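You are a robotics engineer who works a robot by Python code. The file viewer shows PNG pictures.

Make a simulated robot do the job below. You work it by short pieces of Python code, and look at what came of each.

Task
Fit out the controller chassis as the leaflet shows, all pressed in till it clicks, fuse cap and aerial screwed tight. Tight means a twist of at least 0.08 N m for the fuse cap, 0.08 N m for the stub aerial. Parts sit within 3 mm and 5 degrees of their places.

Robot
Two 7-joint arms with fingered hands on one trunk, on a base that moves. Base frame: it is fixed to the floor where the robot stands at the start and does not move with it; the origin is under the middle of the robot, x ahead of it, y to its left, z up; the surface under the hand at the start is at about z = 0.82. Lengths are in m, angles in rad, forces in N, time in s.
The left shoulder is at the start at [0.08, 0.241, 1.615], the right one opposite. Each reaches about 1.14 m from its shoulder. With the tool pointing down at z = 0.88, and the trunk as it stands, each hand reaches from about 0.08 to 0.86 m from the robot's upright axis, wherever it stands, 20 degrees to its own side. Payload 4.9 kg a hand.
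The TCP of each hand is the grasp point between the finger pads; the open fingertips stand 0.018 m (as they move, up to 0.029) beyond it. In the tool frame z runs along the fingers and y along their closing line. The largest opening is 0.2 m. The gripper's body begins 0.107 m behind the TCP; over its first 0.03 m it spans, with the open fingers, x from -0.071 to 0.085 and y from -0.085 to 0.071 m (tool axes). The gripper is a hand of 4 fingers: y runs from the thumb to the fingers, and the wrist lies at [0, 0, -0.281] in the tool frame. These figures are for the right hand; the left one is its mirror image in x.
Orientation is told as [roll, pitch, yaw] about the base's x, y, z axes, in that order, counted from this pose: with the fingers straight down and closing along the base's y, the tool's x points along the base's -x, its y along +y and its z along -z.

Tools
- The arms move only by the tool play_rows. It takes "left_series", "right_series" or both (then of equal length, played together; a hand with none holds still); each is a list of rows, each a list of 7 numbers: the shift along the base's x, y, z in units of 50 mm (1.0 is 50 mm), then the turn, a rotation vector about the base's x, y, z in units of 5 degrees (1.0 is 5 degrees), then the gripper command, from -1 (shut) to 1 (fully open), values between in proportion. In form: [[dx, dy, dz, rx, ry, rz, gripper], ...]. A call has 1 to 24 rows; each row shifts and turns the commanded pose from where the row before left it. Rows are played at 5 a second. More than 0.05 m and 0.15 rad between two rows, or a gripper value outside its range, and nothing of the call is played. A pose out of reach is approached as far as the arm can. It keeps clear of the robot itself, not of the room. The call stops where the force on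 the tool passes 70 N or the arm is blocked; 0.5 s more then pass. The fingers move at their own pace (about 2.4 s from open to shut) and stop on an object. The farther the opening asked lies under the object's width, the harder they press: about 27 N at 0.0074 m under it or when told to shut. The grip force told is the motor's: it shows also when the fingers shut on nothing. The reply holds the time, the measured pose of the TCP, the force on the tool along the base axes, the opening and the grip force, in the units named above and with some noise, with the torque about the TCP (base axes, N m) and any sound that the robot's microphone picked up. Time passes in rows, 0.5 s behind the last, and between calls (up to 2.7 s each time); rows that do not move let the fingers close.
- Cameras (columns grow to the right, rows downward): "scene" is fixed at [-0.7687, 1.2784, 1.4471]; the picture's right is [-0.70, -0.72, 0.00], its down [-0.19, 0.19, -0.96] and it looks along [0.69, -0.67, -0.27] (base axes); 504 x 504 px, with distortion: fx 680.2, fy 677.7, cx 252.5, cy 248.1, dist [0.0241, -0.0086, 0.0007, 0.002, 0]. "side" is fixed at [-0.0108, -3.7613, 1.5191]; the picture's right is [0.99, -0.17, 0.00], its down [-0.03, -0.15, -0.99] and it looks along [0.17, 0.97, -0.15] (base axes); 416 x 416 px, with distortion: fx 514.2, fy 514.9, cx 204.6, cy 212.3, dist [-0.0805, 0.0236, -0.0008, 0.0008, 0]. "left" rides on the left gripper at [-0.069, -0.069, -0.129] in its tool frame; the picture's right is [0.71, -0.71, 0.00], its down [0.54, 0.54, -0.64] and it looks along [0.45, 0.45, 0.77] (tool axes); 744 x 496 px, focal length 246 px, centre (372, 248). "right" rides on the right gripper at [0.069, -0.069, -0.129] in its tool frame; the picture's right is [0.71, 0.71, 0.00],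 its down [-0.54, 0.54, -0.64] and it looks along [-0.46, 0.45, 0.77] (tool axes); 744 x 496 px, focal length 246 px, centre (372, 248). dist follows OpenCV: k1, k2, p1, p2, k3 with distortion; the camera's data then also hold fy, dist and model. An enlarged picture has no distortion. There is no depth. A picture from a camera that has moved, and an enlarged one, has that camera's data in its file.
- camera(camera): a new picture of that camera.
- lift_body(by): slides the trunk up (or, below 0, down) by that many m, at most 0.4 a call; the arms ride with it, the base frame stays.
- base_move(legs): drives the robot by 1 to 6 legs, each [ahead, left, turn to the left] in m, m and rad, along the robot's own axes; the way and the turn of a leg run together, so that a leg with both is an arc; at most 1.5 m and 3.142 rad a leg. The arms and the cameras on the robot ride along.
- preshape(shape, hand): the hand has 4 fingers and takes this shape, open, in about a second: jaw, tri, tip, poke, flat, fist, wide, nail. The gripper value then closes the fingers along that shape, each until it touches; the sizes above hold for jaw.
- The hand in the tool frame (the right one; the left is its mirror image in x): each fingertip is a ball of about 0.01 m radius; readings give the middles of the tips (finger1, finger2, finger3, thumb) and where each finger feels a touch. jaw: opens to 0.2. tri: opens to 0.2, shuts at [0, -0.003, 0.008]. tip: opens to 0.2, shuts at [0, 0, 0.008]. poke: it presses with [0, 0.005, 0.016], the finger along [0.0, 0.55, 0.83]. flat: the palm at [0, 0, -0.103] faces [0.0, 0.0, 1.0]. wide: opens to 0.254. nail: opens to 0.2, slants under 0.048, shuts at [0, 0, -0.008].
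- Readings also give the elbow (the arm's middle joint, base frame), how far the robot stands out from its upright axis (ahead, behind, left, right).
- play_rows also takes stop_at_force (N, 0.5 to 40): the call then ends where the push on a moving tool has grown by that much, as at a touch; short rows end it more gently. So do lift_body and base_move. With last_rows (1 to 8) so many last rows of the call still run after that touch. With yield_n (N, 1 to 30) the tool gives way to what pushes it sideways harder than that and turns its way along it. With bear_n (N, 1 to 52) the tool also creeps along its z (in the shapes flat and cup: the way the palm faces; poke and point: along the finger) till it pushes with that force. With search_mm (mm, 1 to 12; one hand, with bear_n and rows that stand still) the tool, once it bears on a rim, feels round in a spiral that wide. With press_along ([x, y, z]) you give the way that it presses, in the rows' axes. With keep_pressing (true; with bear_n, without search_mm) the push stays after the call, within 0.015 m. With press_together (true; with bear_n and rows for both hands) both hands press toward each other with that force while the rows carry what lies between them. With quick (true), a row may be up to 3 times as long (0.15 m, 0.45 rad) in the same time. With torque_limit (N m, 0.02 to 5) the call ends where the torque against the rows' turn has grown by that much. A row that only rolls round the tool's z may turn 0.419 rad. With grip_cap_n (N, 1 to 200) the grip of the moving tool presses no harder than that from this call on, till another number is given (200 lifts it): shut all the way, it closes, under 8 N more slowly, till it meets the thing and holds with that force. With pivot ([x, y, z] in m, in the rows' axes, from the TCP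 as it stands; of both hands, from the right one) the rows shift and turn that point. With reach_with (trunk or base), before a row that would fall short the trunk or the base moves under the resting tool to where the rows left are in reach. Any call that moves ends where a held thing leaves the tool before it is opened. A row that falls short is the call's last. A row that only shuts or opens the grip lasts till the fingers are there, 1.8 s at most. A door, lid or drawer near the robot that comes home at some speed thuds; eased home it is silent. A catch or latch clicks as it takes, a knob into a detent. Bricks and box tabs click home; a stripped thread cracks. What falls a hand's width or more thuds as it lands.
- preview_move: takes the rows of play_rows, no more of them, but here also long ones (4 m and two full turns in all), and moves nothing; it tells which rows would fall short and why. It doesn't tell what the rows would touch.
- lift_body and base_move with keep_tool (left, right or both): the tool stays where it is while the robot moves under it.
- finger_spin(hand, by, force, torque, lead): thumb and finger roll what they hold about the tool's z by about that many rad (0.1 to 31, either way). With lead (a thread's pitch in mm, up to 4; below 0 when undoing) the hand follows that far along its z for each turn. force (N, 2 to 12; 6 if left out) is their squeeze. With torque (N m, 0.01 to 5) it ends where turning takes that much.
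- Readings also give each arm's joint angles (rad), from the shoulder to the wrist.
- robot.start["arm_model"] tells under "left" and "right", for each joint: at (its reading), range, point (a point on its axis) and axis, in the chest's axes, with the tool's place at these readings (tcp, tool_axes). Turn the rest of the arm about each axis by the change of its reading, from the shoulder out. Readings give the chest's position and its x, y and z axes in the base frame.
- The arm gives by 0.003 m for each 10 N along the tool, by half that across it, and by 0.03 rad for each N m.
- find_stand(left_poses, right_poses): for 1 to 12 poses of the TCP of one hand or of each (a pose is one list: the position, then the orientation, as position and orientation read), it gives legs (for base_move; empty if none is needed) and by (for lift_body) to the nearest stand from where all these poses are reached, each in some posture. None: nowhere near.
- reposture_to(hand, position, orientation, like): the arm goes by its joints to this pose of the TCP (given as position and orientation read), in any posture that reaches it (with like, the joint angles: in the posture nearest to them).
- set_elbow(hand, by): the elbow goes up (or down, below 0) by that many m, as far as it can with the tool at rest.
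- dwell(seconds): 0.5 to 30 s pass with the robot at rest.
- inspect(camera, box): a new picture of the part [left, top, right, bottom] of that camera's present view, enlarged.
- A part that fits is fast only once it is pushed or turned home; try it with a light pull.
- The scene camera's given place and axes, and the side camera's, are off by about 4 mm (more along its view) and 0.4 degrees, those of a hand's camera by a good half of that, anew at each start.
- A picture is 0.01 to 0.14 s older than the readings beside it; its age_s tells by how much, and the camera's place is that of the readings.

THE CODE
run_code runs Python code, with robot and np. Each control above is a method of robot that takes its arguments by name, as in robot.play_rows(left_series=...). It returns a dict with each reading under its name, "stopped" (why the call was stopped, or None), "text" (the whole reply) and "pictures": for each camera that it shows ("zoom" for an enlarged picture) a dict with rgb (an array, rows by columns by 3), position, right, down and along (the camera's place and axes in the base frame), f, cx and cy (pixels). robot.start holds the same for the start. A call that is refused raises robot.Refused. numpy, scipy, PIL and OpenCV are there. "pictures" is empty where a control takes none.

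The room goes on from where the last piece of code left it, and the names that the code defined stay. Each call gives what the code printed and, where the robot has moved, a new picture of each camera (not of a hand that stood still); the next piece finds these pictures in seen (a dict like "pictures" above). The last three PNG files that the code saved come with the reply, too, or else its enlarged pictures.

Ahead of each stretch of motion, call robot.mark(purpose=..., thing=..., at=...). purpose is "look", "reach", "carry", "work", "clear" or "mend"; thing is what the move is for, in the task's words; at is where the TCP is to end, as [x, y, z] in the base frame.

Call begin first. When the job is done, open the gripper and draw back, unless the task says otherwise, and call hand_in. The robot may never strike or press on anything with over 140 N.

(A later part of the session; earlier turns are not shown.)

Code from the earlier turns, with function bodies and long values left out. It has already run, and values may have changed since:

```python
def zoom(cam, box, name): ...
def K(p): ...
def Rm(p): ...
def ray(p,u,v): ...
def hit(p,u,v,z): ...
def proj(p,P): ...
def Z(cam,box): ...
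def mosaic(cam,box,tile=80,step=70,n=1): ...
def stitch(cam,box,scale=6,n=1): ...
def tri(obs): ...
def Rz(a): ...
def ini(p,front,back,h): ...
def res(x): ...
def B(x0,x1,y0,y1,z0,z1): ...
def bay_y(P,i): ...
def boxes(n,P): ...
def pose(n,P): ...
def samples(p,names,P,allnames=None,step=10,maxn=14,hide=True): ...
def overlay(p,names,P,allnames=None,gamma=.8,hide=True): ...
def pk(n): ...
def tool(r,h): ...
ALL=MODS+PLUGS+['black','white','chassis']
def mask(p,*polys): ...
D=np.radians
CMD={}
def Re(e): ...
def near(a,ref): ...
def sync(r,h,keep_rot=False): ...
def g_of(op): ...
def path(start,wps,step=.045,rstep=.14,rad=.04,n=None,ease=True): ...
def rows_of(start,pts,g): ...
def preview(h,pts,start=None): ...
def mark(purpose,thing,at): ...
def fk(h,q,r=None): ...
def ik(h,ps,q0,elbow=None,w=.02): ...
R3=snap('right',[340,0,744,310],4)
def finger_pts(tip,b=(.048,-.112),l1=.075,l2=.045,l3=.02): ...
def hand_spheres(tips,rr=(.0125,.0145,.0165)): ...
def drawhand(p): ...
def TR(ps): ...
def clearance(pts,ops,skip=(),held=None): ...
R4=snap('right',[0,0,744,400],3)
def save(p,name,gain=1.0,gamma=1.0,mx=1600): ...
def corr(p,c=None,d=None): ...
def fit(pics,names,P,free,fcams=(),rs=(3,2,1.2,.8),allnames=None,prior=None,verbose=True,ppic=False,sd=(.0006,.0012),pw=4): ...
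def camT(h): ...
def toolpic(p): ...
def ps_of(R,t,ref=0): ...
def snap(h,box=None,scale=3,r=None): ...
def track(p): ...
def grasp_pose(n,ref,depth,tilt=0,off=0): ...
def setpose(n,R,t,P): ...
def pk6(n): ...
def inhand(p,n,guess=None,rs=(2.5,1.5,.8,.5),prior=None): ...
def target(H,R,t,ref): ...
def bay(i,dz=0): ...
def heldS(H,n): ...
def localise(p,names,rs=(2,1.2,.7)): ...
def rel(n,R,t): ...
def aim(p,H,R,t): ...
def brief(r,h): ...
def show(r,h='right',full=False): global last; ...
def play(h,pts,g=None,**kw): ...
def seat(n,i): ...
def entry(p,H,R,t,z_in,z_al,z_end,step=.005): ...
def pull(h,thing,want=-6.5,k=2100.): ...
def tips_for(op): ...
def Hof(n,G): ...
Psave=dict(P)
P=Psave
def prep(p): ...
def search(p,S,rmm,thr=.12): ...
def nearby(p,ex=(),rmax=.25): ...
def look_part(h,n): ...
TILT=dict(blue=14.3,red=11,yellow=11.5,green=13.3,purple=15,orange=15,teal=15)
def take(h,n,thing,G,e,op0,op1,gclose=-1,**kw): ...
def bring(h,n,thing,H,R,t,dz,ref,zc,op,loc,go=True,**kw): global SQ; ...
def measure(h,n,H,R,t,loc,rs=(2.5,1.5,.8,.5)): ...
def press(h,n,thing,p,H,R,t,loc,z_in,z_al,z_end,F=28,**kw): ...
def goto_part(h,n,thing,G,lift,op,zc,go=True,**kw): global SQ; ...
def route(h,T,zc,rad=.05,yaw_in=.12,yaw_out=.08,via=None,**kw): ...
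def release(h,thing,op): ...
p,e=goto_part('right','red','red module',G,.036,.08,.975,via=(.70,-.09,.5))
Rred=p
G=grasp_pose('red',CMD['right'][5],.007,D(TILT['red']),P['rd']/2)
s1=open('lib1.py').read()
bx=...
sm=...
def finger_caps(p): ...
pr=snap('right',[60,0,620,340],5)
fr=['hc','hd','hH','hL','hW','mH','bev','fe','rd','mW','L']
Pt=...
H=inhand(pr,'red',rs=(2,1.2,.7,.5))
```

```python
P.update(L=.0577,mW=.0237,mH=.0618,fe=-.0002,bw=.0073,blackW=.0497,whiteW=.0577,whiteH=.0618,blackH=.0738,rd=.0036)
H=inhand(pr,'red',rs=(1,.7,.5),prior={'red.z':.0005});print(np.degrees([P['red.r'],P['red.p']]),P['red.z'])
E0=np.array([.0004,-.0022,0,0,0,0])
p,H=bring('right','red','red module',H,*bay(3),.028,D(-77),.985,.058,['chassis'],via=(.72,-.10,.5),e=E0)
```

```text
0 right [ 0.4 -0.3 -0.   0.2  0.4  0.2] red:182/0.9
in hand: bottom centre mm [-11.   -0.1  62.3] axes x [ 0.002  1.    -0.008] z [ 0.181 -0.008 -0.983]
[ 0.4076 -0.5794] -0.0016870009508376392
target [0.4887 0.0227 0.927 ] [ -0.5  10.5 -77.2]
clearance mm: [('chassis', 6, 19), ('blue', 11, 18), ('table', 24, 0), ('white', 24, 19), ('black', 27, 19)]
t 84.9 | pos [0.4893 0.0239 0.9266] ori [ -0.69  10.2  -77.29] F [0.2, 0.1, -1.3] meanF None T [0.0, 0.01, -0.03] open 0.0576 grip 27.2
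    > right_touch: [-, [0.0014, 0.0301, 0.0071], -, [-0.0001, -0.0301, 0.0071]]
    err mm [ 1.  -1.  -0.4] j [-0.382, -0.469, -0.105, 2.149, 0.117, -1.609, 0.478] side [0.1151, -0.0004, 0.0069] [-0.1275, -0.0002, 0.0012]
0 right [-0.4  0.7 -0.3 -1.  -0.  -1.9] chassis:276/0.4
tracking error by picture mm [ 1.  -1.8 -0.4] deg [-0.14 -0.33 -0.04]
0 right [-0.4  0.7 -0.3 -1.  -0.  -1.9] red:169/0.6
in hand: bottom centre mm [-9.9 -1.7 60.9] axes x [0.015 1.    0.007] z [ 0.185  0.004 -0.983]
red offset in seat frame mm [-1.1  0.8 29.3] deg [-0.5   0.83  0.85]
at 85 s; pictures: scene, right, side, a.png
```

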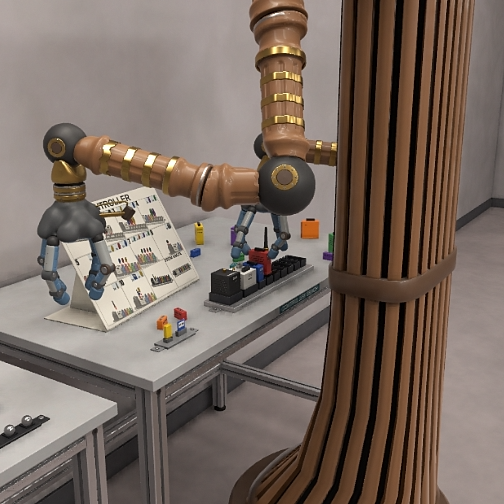

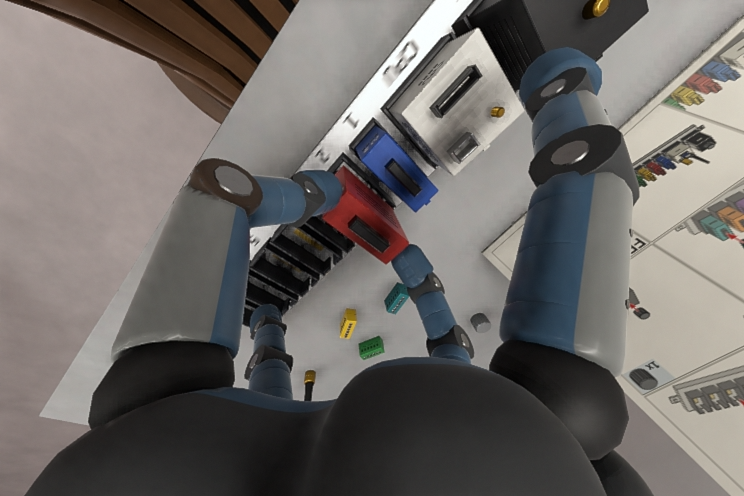

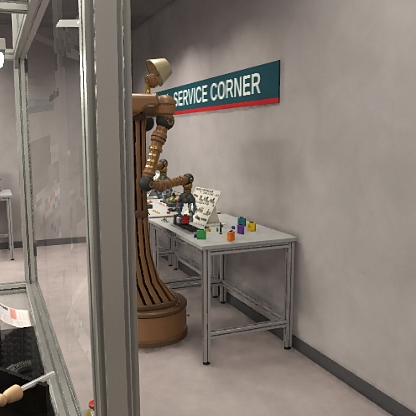

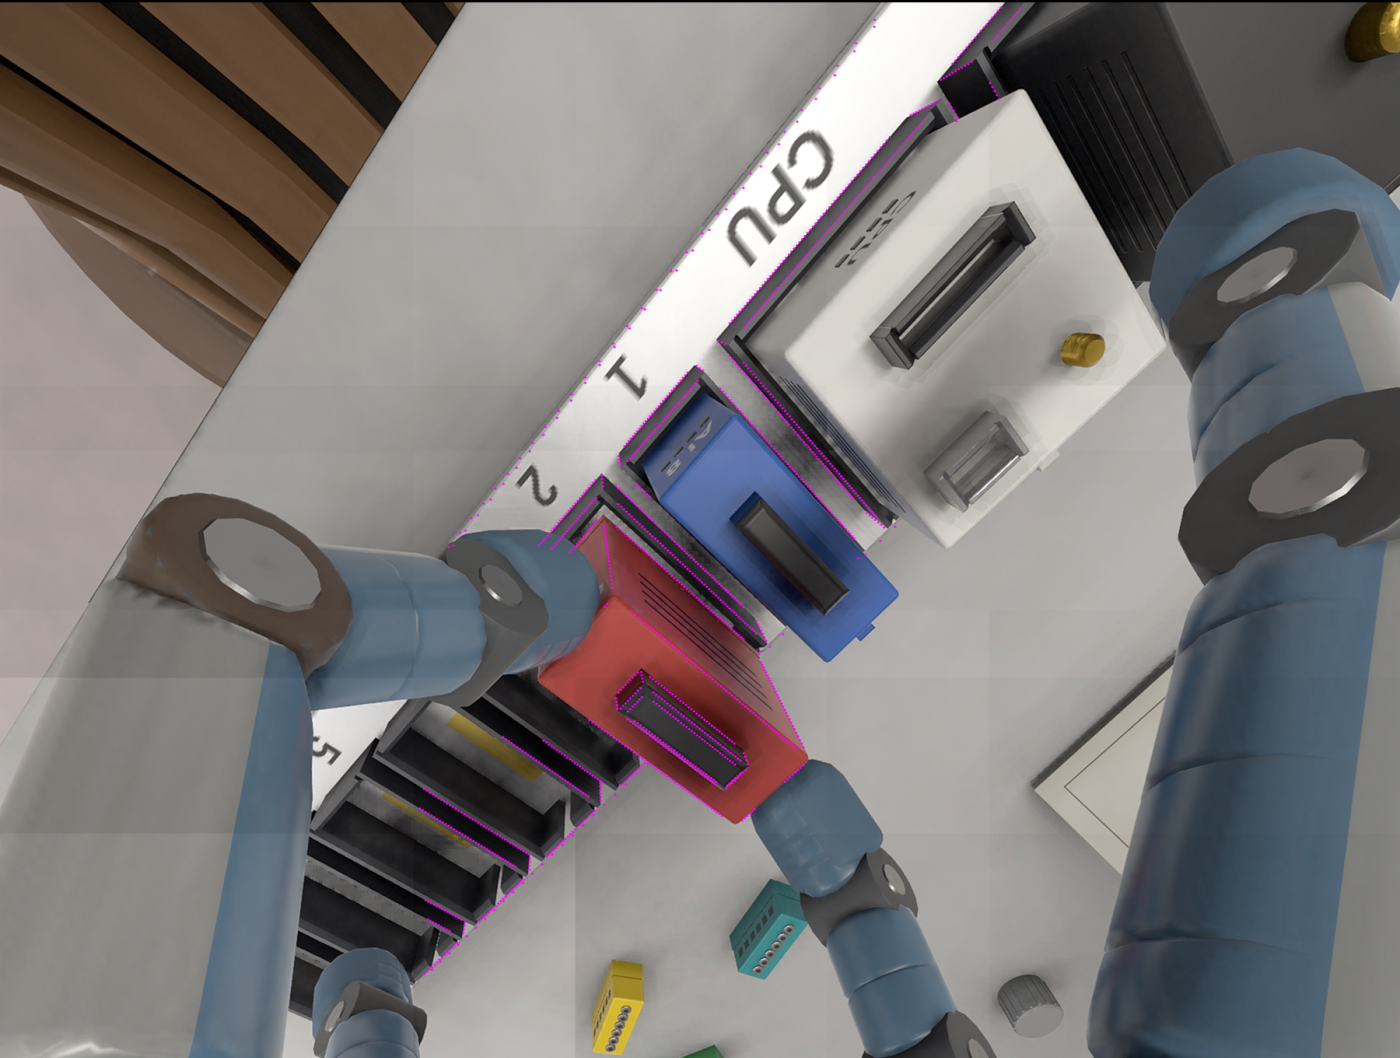

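```python
Hov_red=p
def snapped(r): return 'snap' in r['text'] or 'click' in r['text']
r=press('right','red','red module',p,H,*bay(3),[],.0235,.012,-.007)
assert snapped(r)
r=pull('right','red module',-5.5,k=2300)
seat('red',3)
print('yellow pick options')
for tl,dy in [(11.5,0),(11.5,4),(11.5,6),(10,4),(10,6)]:
    G=grasp_pose('yellow',D(-123),.007,D(tl),P['rd']/2)
    R_,t_=pose('yellow',P);rib=t_+R_@np.array([.0325,0,0])
    Rr=Rz(D(dy));G[:2]=(rib+Rr@(G[:3]-rib))[:2];G[5]+=D(dy)
    SQ='both';print(tl,dy,end=' ');clearance([G],.078,skip=['yellow'])
    T=target(Hof('yellow',G),*bay(4,-.0025),D(-77));SQ=True;print('    place',end=' ');clearance([T],.06,skip=['yellow'])
```

```text
t 86.9 | pos [0.4885 0.0209 0.896 ] ori [  0.11  10.77 -77.64] F [-1.2, -1.2, 15.2] meanF None T [-0.04, 0.19, 0.01] open 0.0593 grip 26.9
    > right_touch: [-, [-0.0002, 0.0302, 0.0071], -, [-0.0002, -0.0302, 0.0067]]
    > heard: snap
    err mm [-0.3 -2.7  5.2] j [-0.375, -0.48, -0.099, 2.08, 0.122, -1.515, 0.463] side [0.1151, -0.0004, 0.0069] [-0.1275, -0.0002, 0.0012]
t 88.0 | pos [0.4892 0.0224 0.8973] ori [  0.29  10.6  -77.52] F [-0.1, -0.1, -6.6] meanF [0.88, -0.77, -4.66] T [0.05, -0.06, 0.03] open 0.0587 grip 27.0
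    > right_touch: [-, [-0.0004, 0.0315, 0.0078], -, [0.0006, -0.0293, 0.0066]]
    err mm [ 0.4 -1.2 -2.5] j [-0.398, -0.482, -0.091, 2.087, 0.122, -1.515, 0.475] side [0.1151, -0.0004, 0.0069] [-0.1275, -0.0002, 0.0012]
yellow pick options
11.5 0 clearance mm: [('purple', -3, 0), ('table', 21, 0), ('pblue', 85, 0), ('teal', 115, 0), ('aerial', 135, 0)]
    place clearance mm: [('chassis', -3, 0), ('white', 0, 0), ('red', 15, 0), ('blue', 16, 0), ('table', 33, 0)]
11.5 4 clearance mm: [('purple', 6, 0), ('table', 21, 0), ('pblue', 86, 0), ('teal', 107, 0), ('aerial', 135, 0)]
    place clearance mm: [('chassis', -3, 0), ('white', -2, 0), ('blue', 14, 0), ('red', 16, 0), ('table', 33, 0)]
11.5 6 clearance mm: [('purple', 11, 0), ('table', 21, 0), ('pblue', 87, 0), ('teal', 104, 0), ('aerial', 136, 0)]
    place clearance mm: [('chassis', -3, 0), ('white', -2, 0), ('blue', 13, 0), ('red', 16, 0), ('table', 33, 0)]
10 4 clearance mm: [('purple', 7, 0), ('table', 24, 0), ('pblue', 86, 0), ('teal', 105, 0), ('aerial', 138, 0)]
    place clearance mm: [('white', -3, 0), ('chassis', 0, 0), ('blue', 13, 0), ('red', 16, 0), ('table', 36, 0)]
10 6 clearance mm: [('purple', 12, 0), ('table', 24, 0), ('pblue', 87, 0), ('teal', 102, 0), ('aerial', 139, 0)]
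    place clearance mm: [('white', -4, 0), ('chassis', 0, 0), ('blue', 12, 0), ('red', 16, 0), ('table', 36, 0)]
at 88 s; pictures: scene, right, side
```

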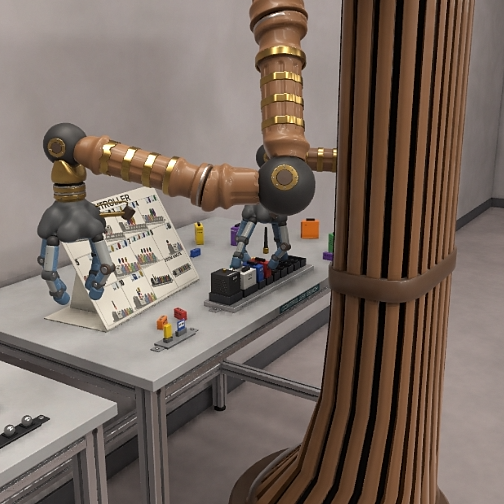

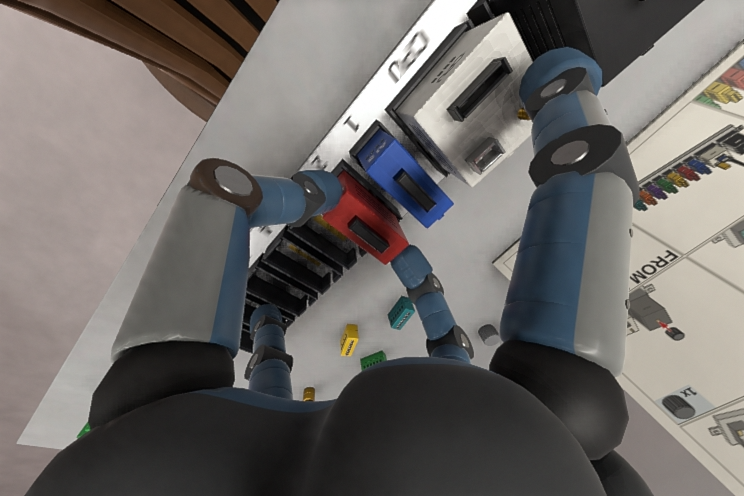

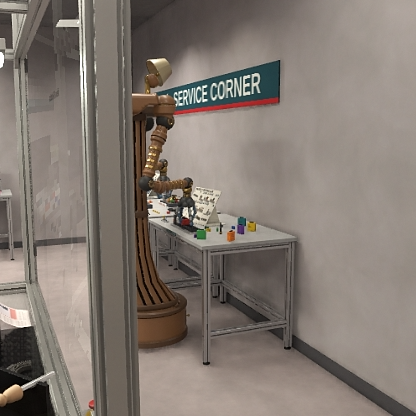

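```python
def G_yellow(tl=12.5,dy=4):
    G=grasp_pose('yellow',D(-123),.007,D(tl),P['rd']/2)
    R_,t_=pose('yellow',P);rib=t_+R_@np.array([.0325,0,0])
    G[:2]=(rib+Rz(D(dy))@(G[:3]-rib))[:2];G[5]+=D(dy);return G
G=G_yellow()
goto_part('right','yellow','yellow module',G,.036,.08,.98,go=False,via=(.70,-.10,.5))
r=release('right','red module',.08)
p,e=goto_part('right','yellow','yellow module',G,.036,.08,.98,via=(.70,-.10,.5))
```

```text
clearance mm: [('red', 15, 0), ('purple', 19, 14), ('yellow', 22, 14), ('blue', 22, 0), ('chassis', 39, 0)]
15 rows: every row is in reach
right fingertips at the last pose, as now bent (base frame): [[1.01, -0.056, 0.938], [0.988, -0.173, 0.913], [0.893, -0.264, 0.891], [0.923, -0.136, 0.913]]
t 90.5 | pos [0.4887 0.0219 0.8978] ori [  0.34  10.71 -77.69] F [-0.1, -0.3, 0.2] meanF None T [-0.02, 0.0, -0.04] open 0.0806 grip 0.1
    err mm [-0.1 -1.7 -1.4] j [-0.396, -0.483, -0.089, 2.089, 0.124, -1.517, 0.476] side [0.1391, 0.0006, -0.0077] [-0.1455, -0.0003, -0.0122]
clearance mm: [('red', 14, 0), ('purple', 19, 14), ('blue', 22, 0), ('yellow', 22, 14), ('chassis', 38, 0)]
t 94.0 | pos [ 0.9541 -0.1533  0.9202] ori [   0.06   12.55 -119.46] F [0.4, 0.1, -0.4] meanF None T [0.0, -0.03, 0.01] open 0.0807 grip 0.0
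    err mm [ 0.1  0.3 -0.1] j [-0.005, 0.347, 0.333, 1.311, 0.089, -1.548, 0.419] side [0.1471, 0.0001, -0.0137] [-0.1455, -0.0003, -0.0122]
0 right [ 0.5 -0.1 -1.   0.7 -0.3  0. ] yellow:142/1.1 pblue:28/0.8
tracking error by picture mm [ 1.5 -0.9  0.3] deg [ 0.04 -0.09  0.04]
0 right [ 0.5 -0.1 -1.   0.7 -0.3  0. ] yellow:142/1.0
part moved by [-0.0222  0.0309 -0.1091]
at 94 s; pictures: scene, right, side, a.png
```

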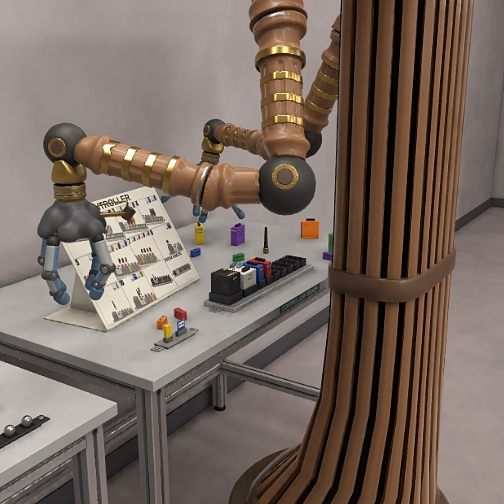

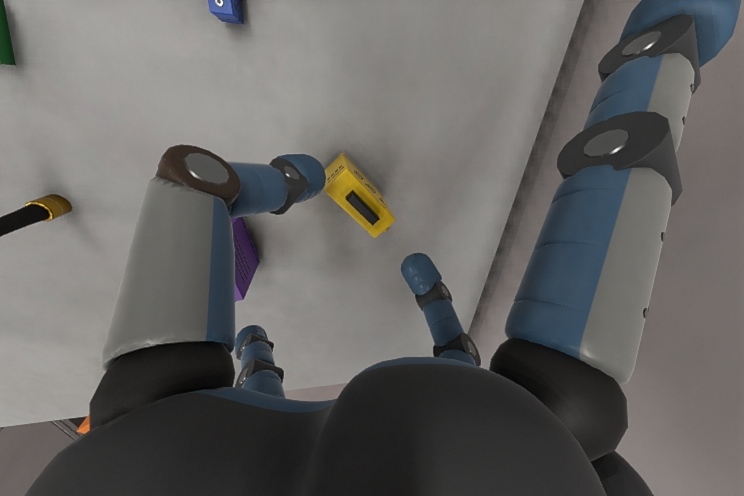

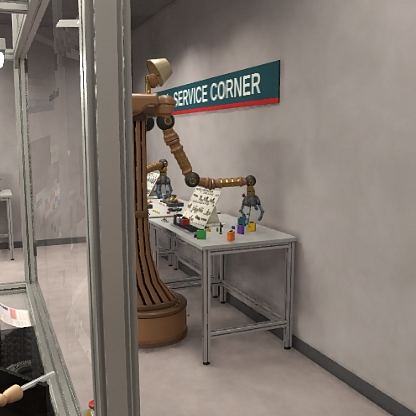

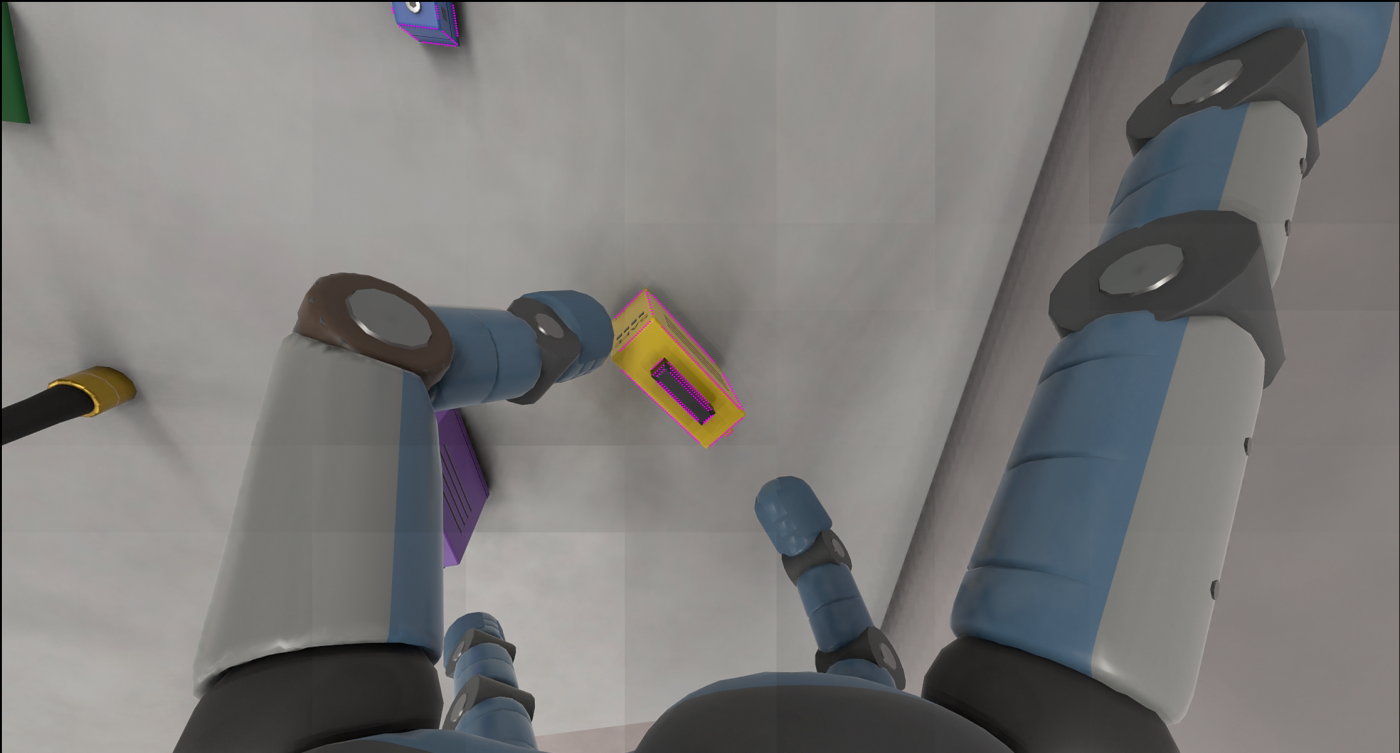

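```python
G=G_yellow()
H=take('right','yellow','yellow module',G,e,.078,.074)
bring('right','yellow','yellow module',H,*bay(4),.028,D(-77),.985,.058,[],go=False,via=(.72,-.10,.5))
```

```text
t 96.6 | pos [ 0.9515 -0.1535  0.8815] ori [  -0.06   12.32 -119.23] F [-0.2, -0.4, -0.4] meanF [-0.05, -0.16, 0.0] T [-0.03, -0.02, -0.01] open 0.0578 grip 27.2
    > right_touch: [-, [0.0004, 0.0316, 0.0067], -, [-0.0002, -0.0295, 0.0074]]
    err mm [-1.  -0.9 -2.5] j [0.0, 0.349, 0.332, 1.218, 0.087, -1.461, 0.405] side [0.1287, -0.0004, 0.0004] [-0.1313, 0.0001, -0.002]
0 right [] yellow:175/0.6
in hand: bottom centre mm [-9.3 -0.4 59.7] axes x [-0.061  0.998 -0.014] z [ 0.218 -0.001 -0.976]
pinch level centre [ 2.2 -0.4  8. ] world tilt deg [-0.31 -0.11] z 0.9
target [ 0.498  -0.0176  0.924 ] [ -0.   12.6 -73.5]
clearance mm: [('chassis', 6, 14), ('purple', 10, 0), ('red', 14, 13), ('white', 24, 14), ('table', 26, 0)]
15 rows: every row is in reach
right fingertips at the last pose, as now bent (base frame): [[0.462, 0.101, 0.951], [0.535, -0.007, 0.916], [0.535, -0.143, 0.897], [0.463, -0.028, 0.915]]
at 97 s; pictures: scene, right, side, a.png
```

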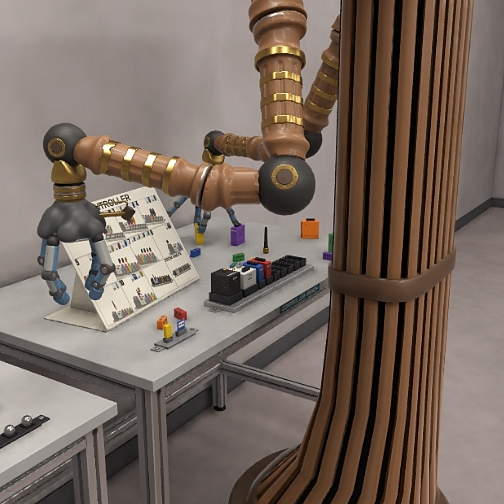

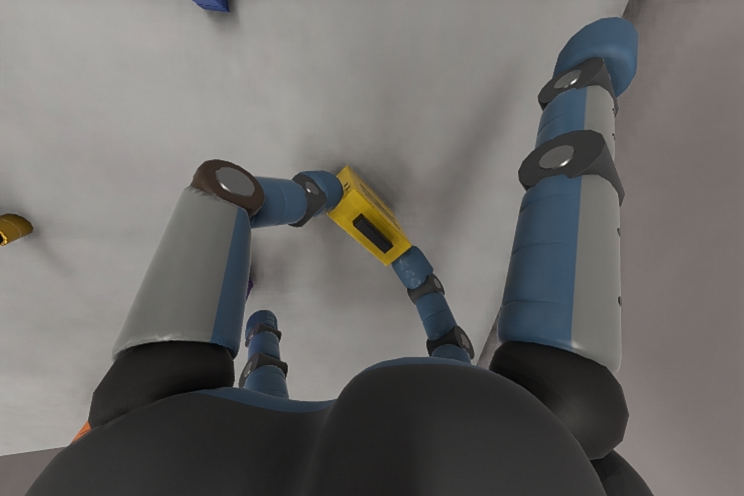

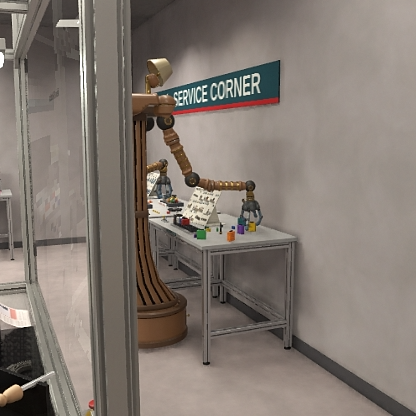

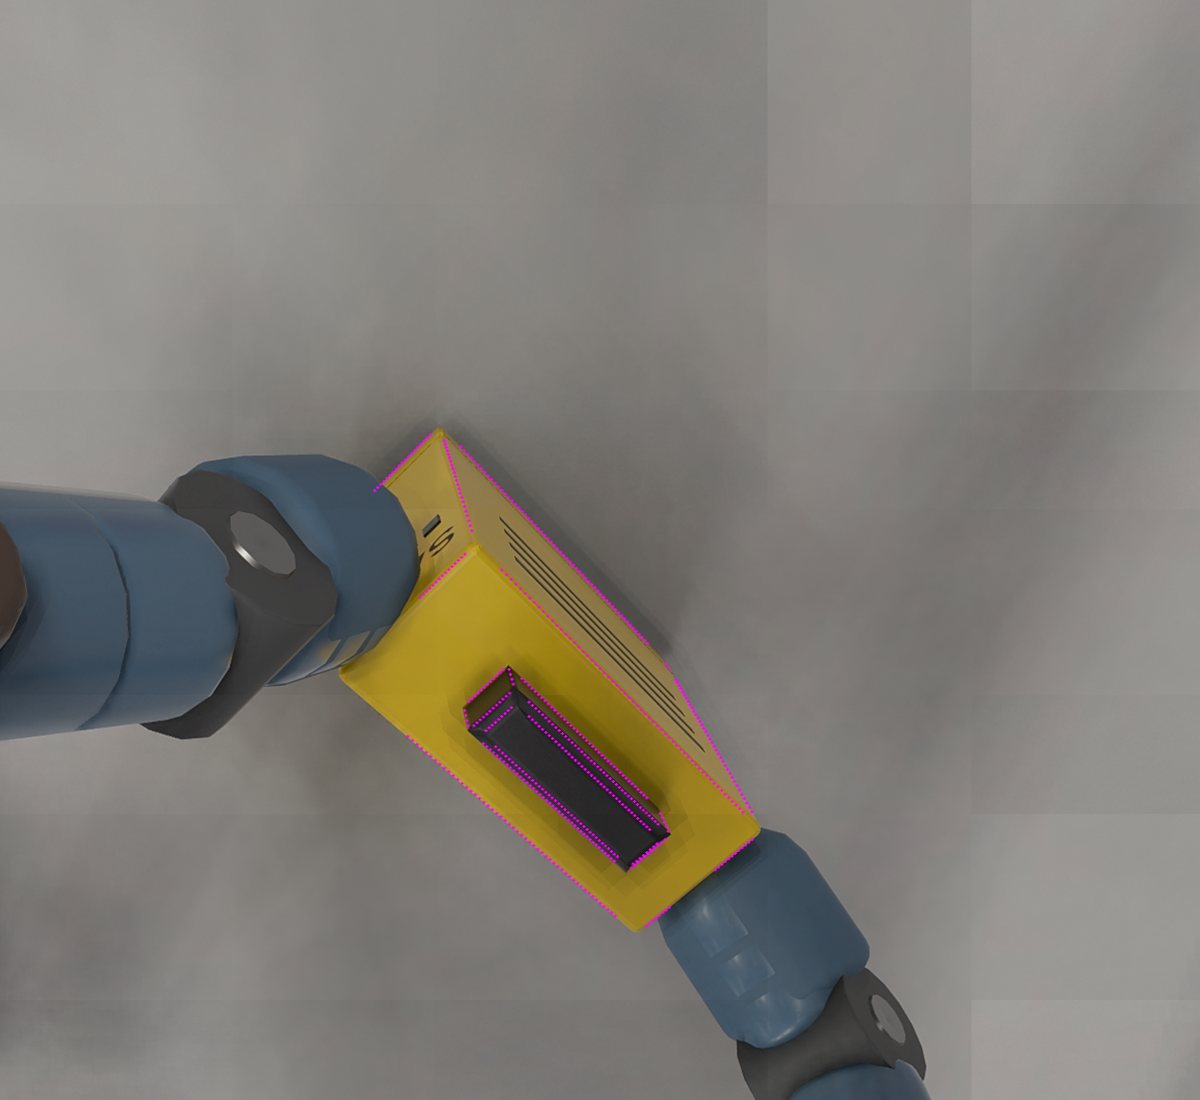

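```python
E0=np.array([.0008,-.0018,0,0,0,0])
p,H=bring('right','yellow','yellow module',H,*bay(4),.028,D(-77),.985,.058,['chassis'],via=(.72,-.10,.5),e=E0)
T=target(H,*bay(4,-.002),D(-77));SQ=True;clearance([T],.06,skip=['yellow'])
```

```text
target [ 0.498  -0.0176  0.924 ] [ -0.   12.6 -73.5]
clearance mm: [('chassis', 6, 14), ('purple', 10, 0), ('red', 12, 13), ('white', 24, 14), ('table', 26, 0)]
t 100.1 | pos [ 0.4976 -0.0153  0.9223] ori [ -0.06  12.61 -73.51] F [-1.0, 0.6, -1.2] meanF None T [0.01, 0.03, 0.03] open 0.0578 grip 27.0
    > right_touch: [-, [0.0002, 0.0322, 0.0072], -, [-0.0001, -0.0289, 0.0082]]
    err mm [ 0.4  0.5 -1.7] j [-0.332, -0.518, -0.014, 2.166, 0.206, -1.587, 0.283] side [0.1283, -0.0004, 0.001] [-0.1161, 0.0, 0.0058]
0 right [-0.2 -0.  -0.9  0.7  0.6 -2.1] chassis:296/0.5
tracking error by picture mm [ 0.5 -0.4 -0.9] deg [-0.07 -0.04  0.14]
0 right [-0.2 -0.  -0.9  0.7  0.6 -2.1] yellow:174/1.1
in hand: bottom centre mm [-9.2 -0.5 59.8] axes x [-0.059  0.998 -0.015] z [ 0.219 -0.002 -0.976]
yellow offset in seat frame mm [-0.2  1.5 27. ] deg [-0.08  0.02  0.27]
clearance mm: [('chassis', -7, 0), ('white', -1, 0), ('blue', 14, 0), ('red', 16, 0), ('table', 29, 0)]
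at 100 s; pictures: scene, right, side, a.png
```

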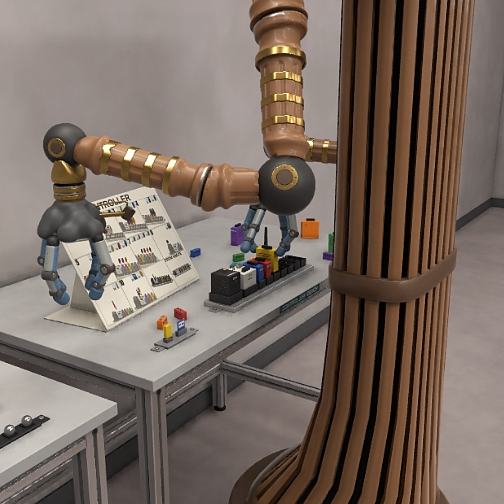

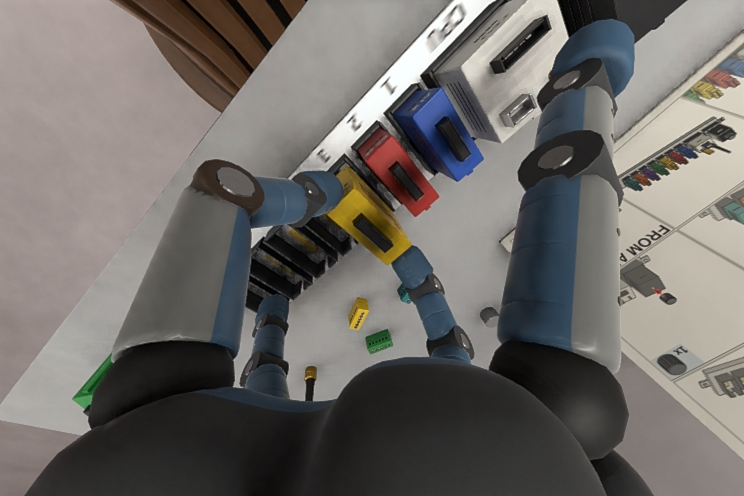

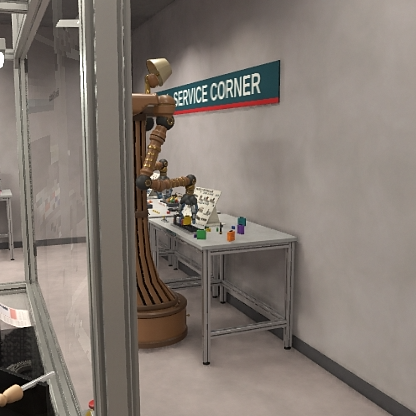

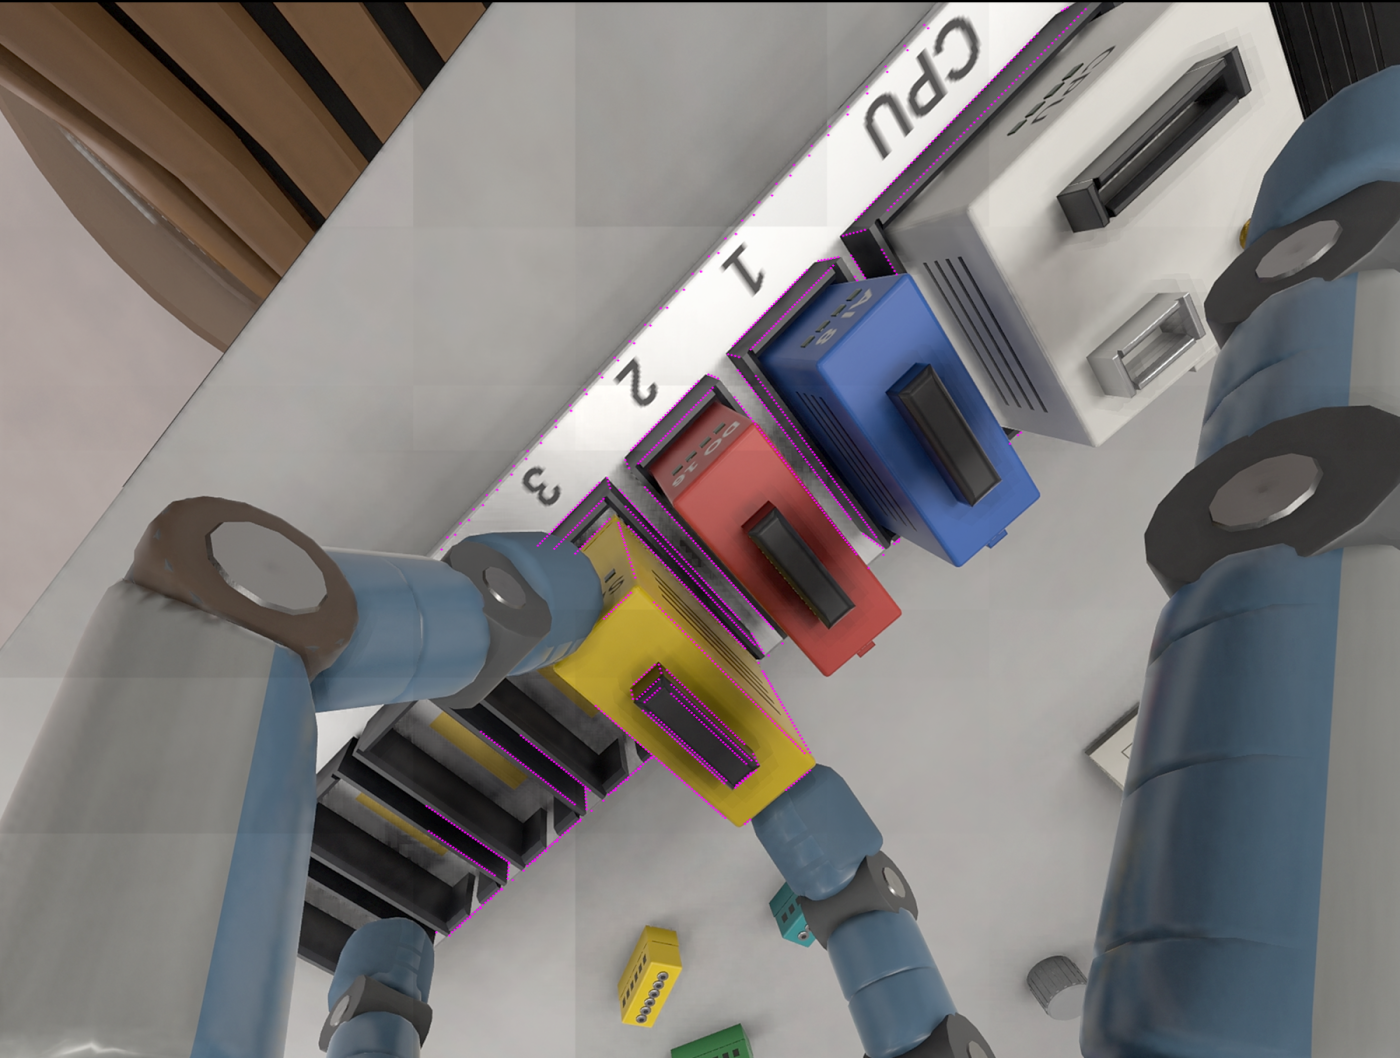

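```python
Hov_yellow=p
r=press('right','yellow','yellow module',p,H,*bay(4),[],.0235,.012,-.007)
assert snapped(r)
r=pull('right','yellow module',-5.5,k=2300)
seat('yellow',4)
for yw,tl in [(65,13.3),(-295,13.3),(-115,-13.3)]:
    G=grasp_pose('green',D(yw),.007,D(tl),P['rd']/2);print(yw)
    pre=G+[0,0,.036,0,0,0];pts=route('right',pre,.975);SQ=False;clearance(pts,.08)
    rows=rows_of(CMD['right'],pts[::2] if len(pts)>24 else pts,-.2)
    print(len(pts),robot.preview_move(right_series=rows)['text'])
```

```text
t 102.2 | pos [ 0.4964 -0.0182  0.8944] ori [  0.06  12.78 -73.63] F [-3.2, 0.6, 13.3] meanF None T [-0.01, 0.1, -0.13] open 0.0581 grip 27.3
    > right_touch: [-, [0.0012, 0.0323, 0.0068], -, [0.0001, -0.0286, 0.0068]]
    > heard: snap
    err mm [-1.3 -0.9  4.4] j [-0.326, -0.517, -0.009, 2.096, 0.213, -1.522, 0.262] side [0.1283, -0.0004, 0.001] [-0.1161, 0.0, 0.0058]
t 103.0 | pos [ 0.4966 -0.018   0.895 ] ori [  0.17  12.78 -73.63] F [0.5, 3.9, -2.8] meanF [-0.03, 3.22, -4.11] T [0.03, -0.05, -0.07] open 0.0576 grip 27.3
    > right_touch: [-, [0.0014, 0.0321, 0.0077], -, [-0.0005, -0.0291, 0.0068]]
    err mm [-1.1 -0.7 -3.2] j [-0.326, -0.52, -0.01, 2.103, 0.209, -1.522, 0.264] side [0.1283, -0.0004, 0.001] [-0.1161, 0.0, 0.0058]
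65
clearance mm: [('yellow', 14, 0), ('green', 22, 18), ('red', 23, 0), ('chassis', 33, 0), ('aerial', 44, 10)]
19 every row is in reach
right fingertips at the last pose, as now bent (base frame): [[0.49, -0.486, 0.948], [0.507, -0.358, 0.913], [0.591, -0.273, 0.887], [0.574, -0.39, 0.913]]
-295
clearance mm: [('yellow', 14, 0), ('green', 22, 28), ('red', 26, 0), ('chassis', 33, 0), ('white', 48, 0)]
29 right hand would fall short: row 14, 15 (row 14: the arm would meet the robot's body; short by 0.021 m and 0.209 rad; another posture of the arm reaches the last pose; with reach_with the robot looks for a place from which the rows are in reach)
right fingertips at the last pose, as now bent (base frame): [[0.49, -0.487, 0.948], [0.508, -0.359, 0.913], [0.591, -0.273, 0.887], [0.575, -0.39, 0.913]]
-115
clearance mm: [('yellow', 14, 0), ('green', 22, 11), ('red', 25, 0), ('chassis', 32, 0), ('white', 46, 0)]
12 every row is in reach
right fingertips at the last pose, as now bent (base frame): [[0.597, -0.261, 0.889], [0.578, -0.392, 0.913], [0.495, -0.477, 0.941], [0.511, -0.36, 0.913]]
at 103 s; pictures: scene, right, side
```

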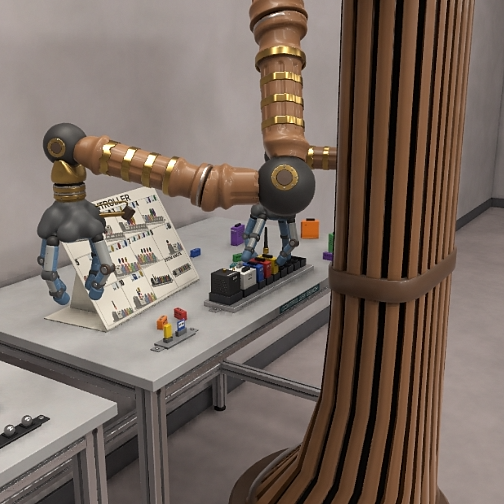

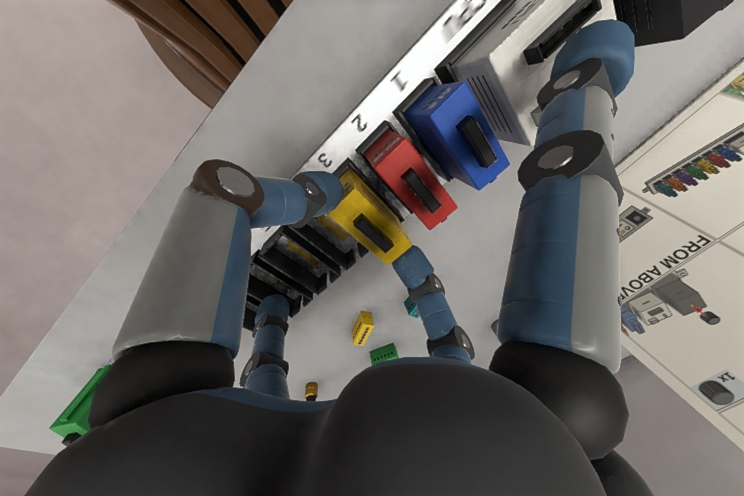

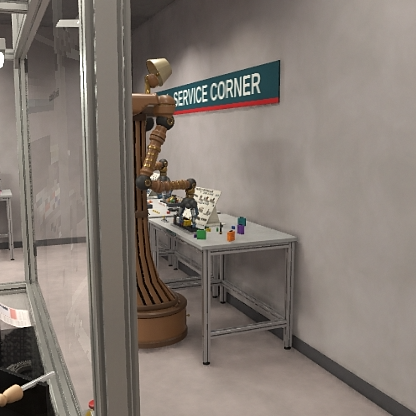

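```python
G=grasp_pose('green',D(65),.007,D(TILT['green']),P['rd']/2)
r=release('right','yellow module',.08)
p,e=goto_part('right','green','green module',G,.036,.08,.975)
```

```text
t 105.8 | pos [ 0.4971 -0.0189  0.8963] ori [  0.06  12.66 -73.51] F [0.3, 0.5, -0.3] meanF None T [-0.01, 0.01, 0.02] open 0.0804 grip 0.1
    err mm [-0.6 -1.6 -1.3] j [-0.328, -0.518, -0.01, 2.103, 0.208, -1.527, 0.264] side [0.1462, -0.0002, -0.0125] [-0.1467, 0.0009, -0.0131]
clearance mm: [('yellow', 14, 0), ('green', 22, 18), ('red', 23, 0), ('chassis', 32, 0), ('aerial', 44, 10)]
t 110.2 | pos [ 0.5415 -0.374   0.9197] ori [ 0.06 13.24 64.8 ] F [0.0, -0.7, -0.1] meanF None T [0.05, 0.01, 0.02] open 0.0804 grip 0.0
    err mm [-2.1 -2.  -0.6] j [-1.04, -0.937, 0.703, 2.091, 0.461, -1.536, -2.044] side [0.1462, -0.0002, -0.0125] [-0.1467, 0.0009, -0.0131]
0 right [ 0.3  0.1 -0.2  1.5  0.2  0.4] green:140/0.6 orange:12/0.2 ppurple:46/0.3 chassis:133/0.6
tracking error by picture mm [ 0.3 -3.  -0.4] deg [ 0.14 -0.05  0.19]
0 right [ 0.3  0.1 -0.2  1.5  0.2  0.4] green:139/0.6
part moved by [-0.0171 -0.027   0.0106]
at 110 s; pictures: scene, right, side, a.png
```

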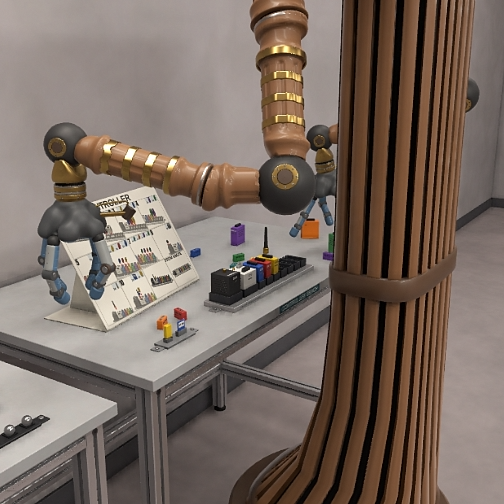

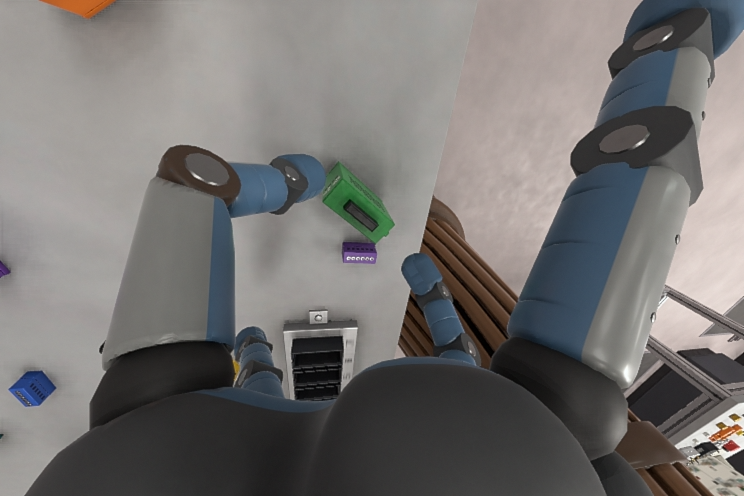

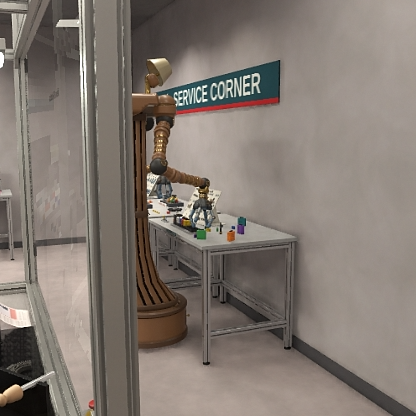

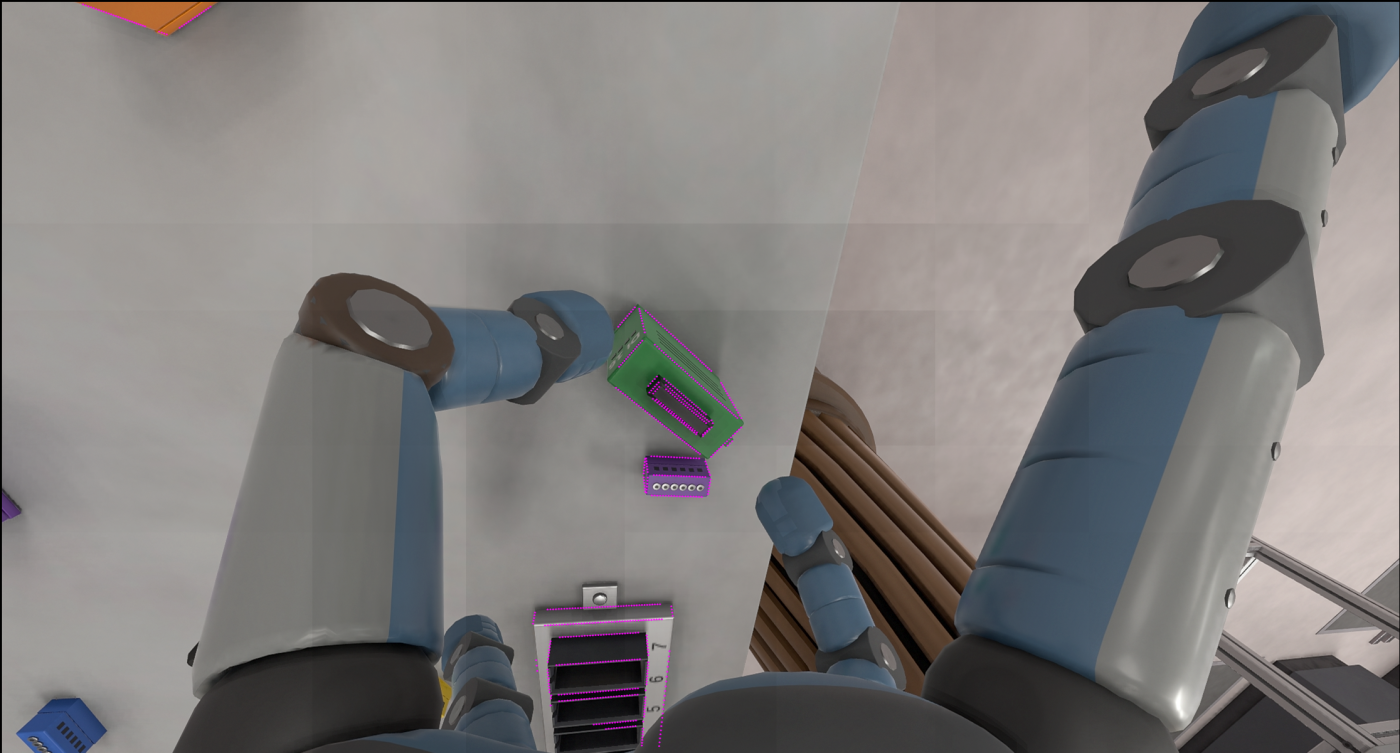

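```python
Rgreen=p
G=grasp_pose('green',CMD['right'][5],.007,D(TILT['green']),P['rd']/2)
H=take('right','green','green module',G,e,.078,.073)
bring('right','green','green module',H,*bay(5),.028,D(-77),.98,.058,[],go=False)
```

```text
t 112.5 | pos [ 0.5415 -0.3706  0.8844] ori [ 0.06 13.24 64.69] F [0.3, -0.2, 0.5] meanF [-0.03, 0.01, -0.07] T [-0.02, 0.03, -0.04] open 0.058 grip 27.1
    > right_touch: [-, [0.0003, 0.0306, 0.0069], -, [-0.0002, -0.0302, 0.0079]]
    err mm [-1.9 -1.6 -0.3] j [-1.051, -0.904, 0.672, 2.007, 0.429, -1.473, -2.042] side [0.1305, -0.0005, -0.0009] [-0.1308, -0.0007, -0.0032]
0 right [] green:178/1.4
in hand: bottom centre mm [-12.9  -0.7  60.9] axes x [ 0.002  1.    -0.015] z [ 0.224 -0.015 -0.974]
pinch level centre [-0.8 -1.5  8. ] world tilt deg [ 0.22 -1.04] z 0.2
target [ 0.5068 -0.0517  0.926 ] [ -0.9  13.  -77.2]
clearance mm: [('chassis', 6, 19), ('yellow', 14, 18), ('table', 24, 0), ('blue', 28, 19), ('ppurple', 30, 0)]
20 rows: every row is in reach
right fingertips at the last pose, as now bent (base frame): [[0.478, 0.07, 0.955], [0.542, -0.043, 0.918], [0.535, -0.178, 0.899], [0.47, -0.06, 0.919]]
at 112 s; pictures: scene, right, side, a.png
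```

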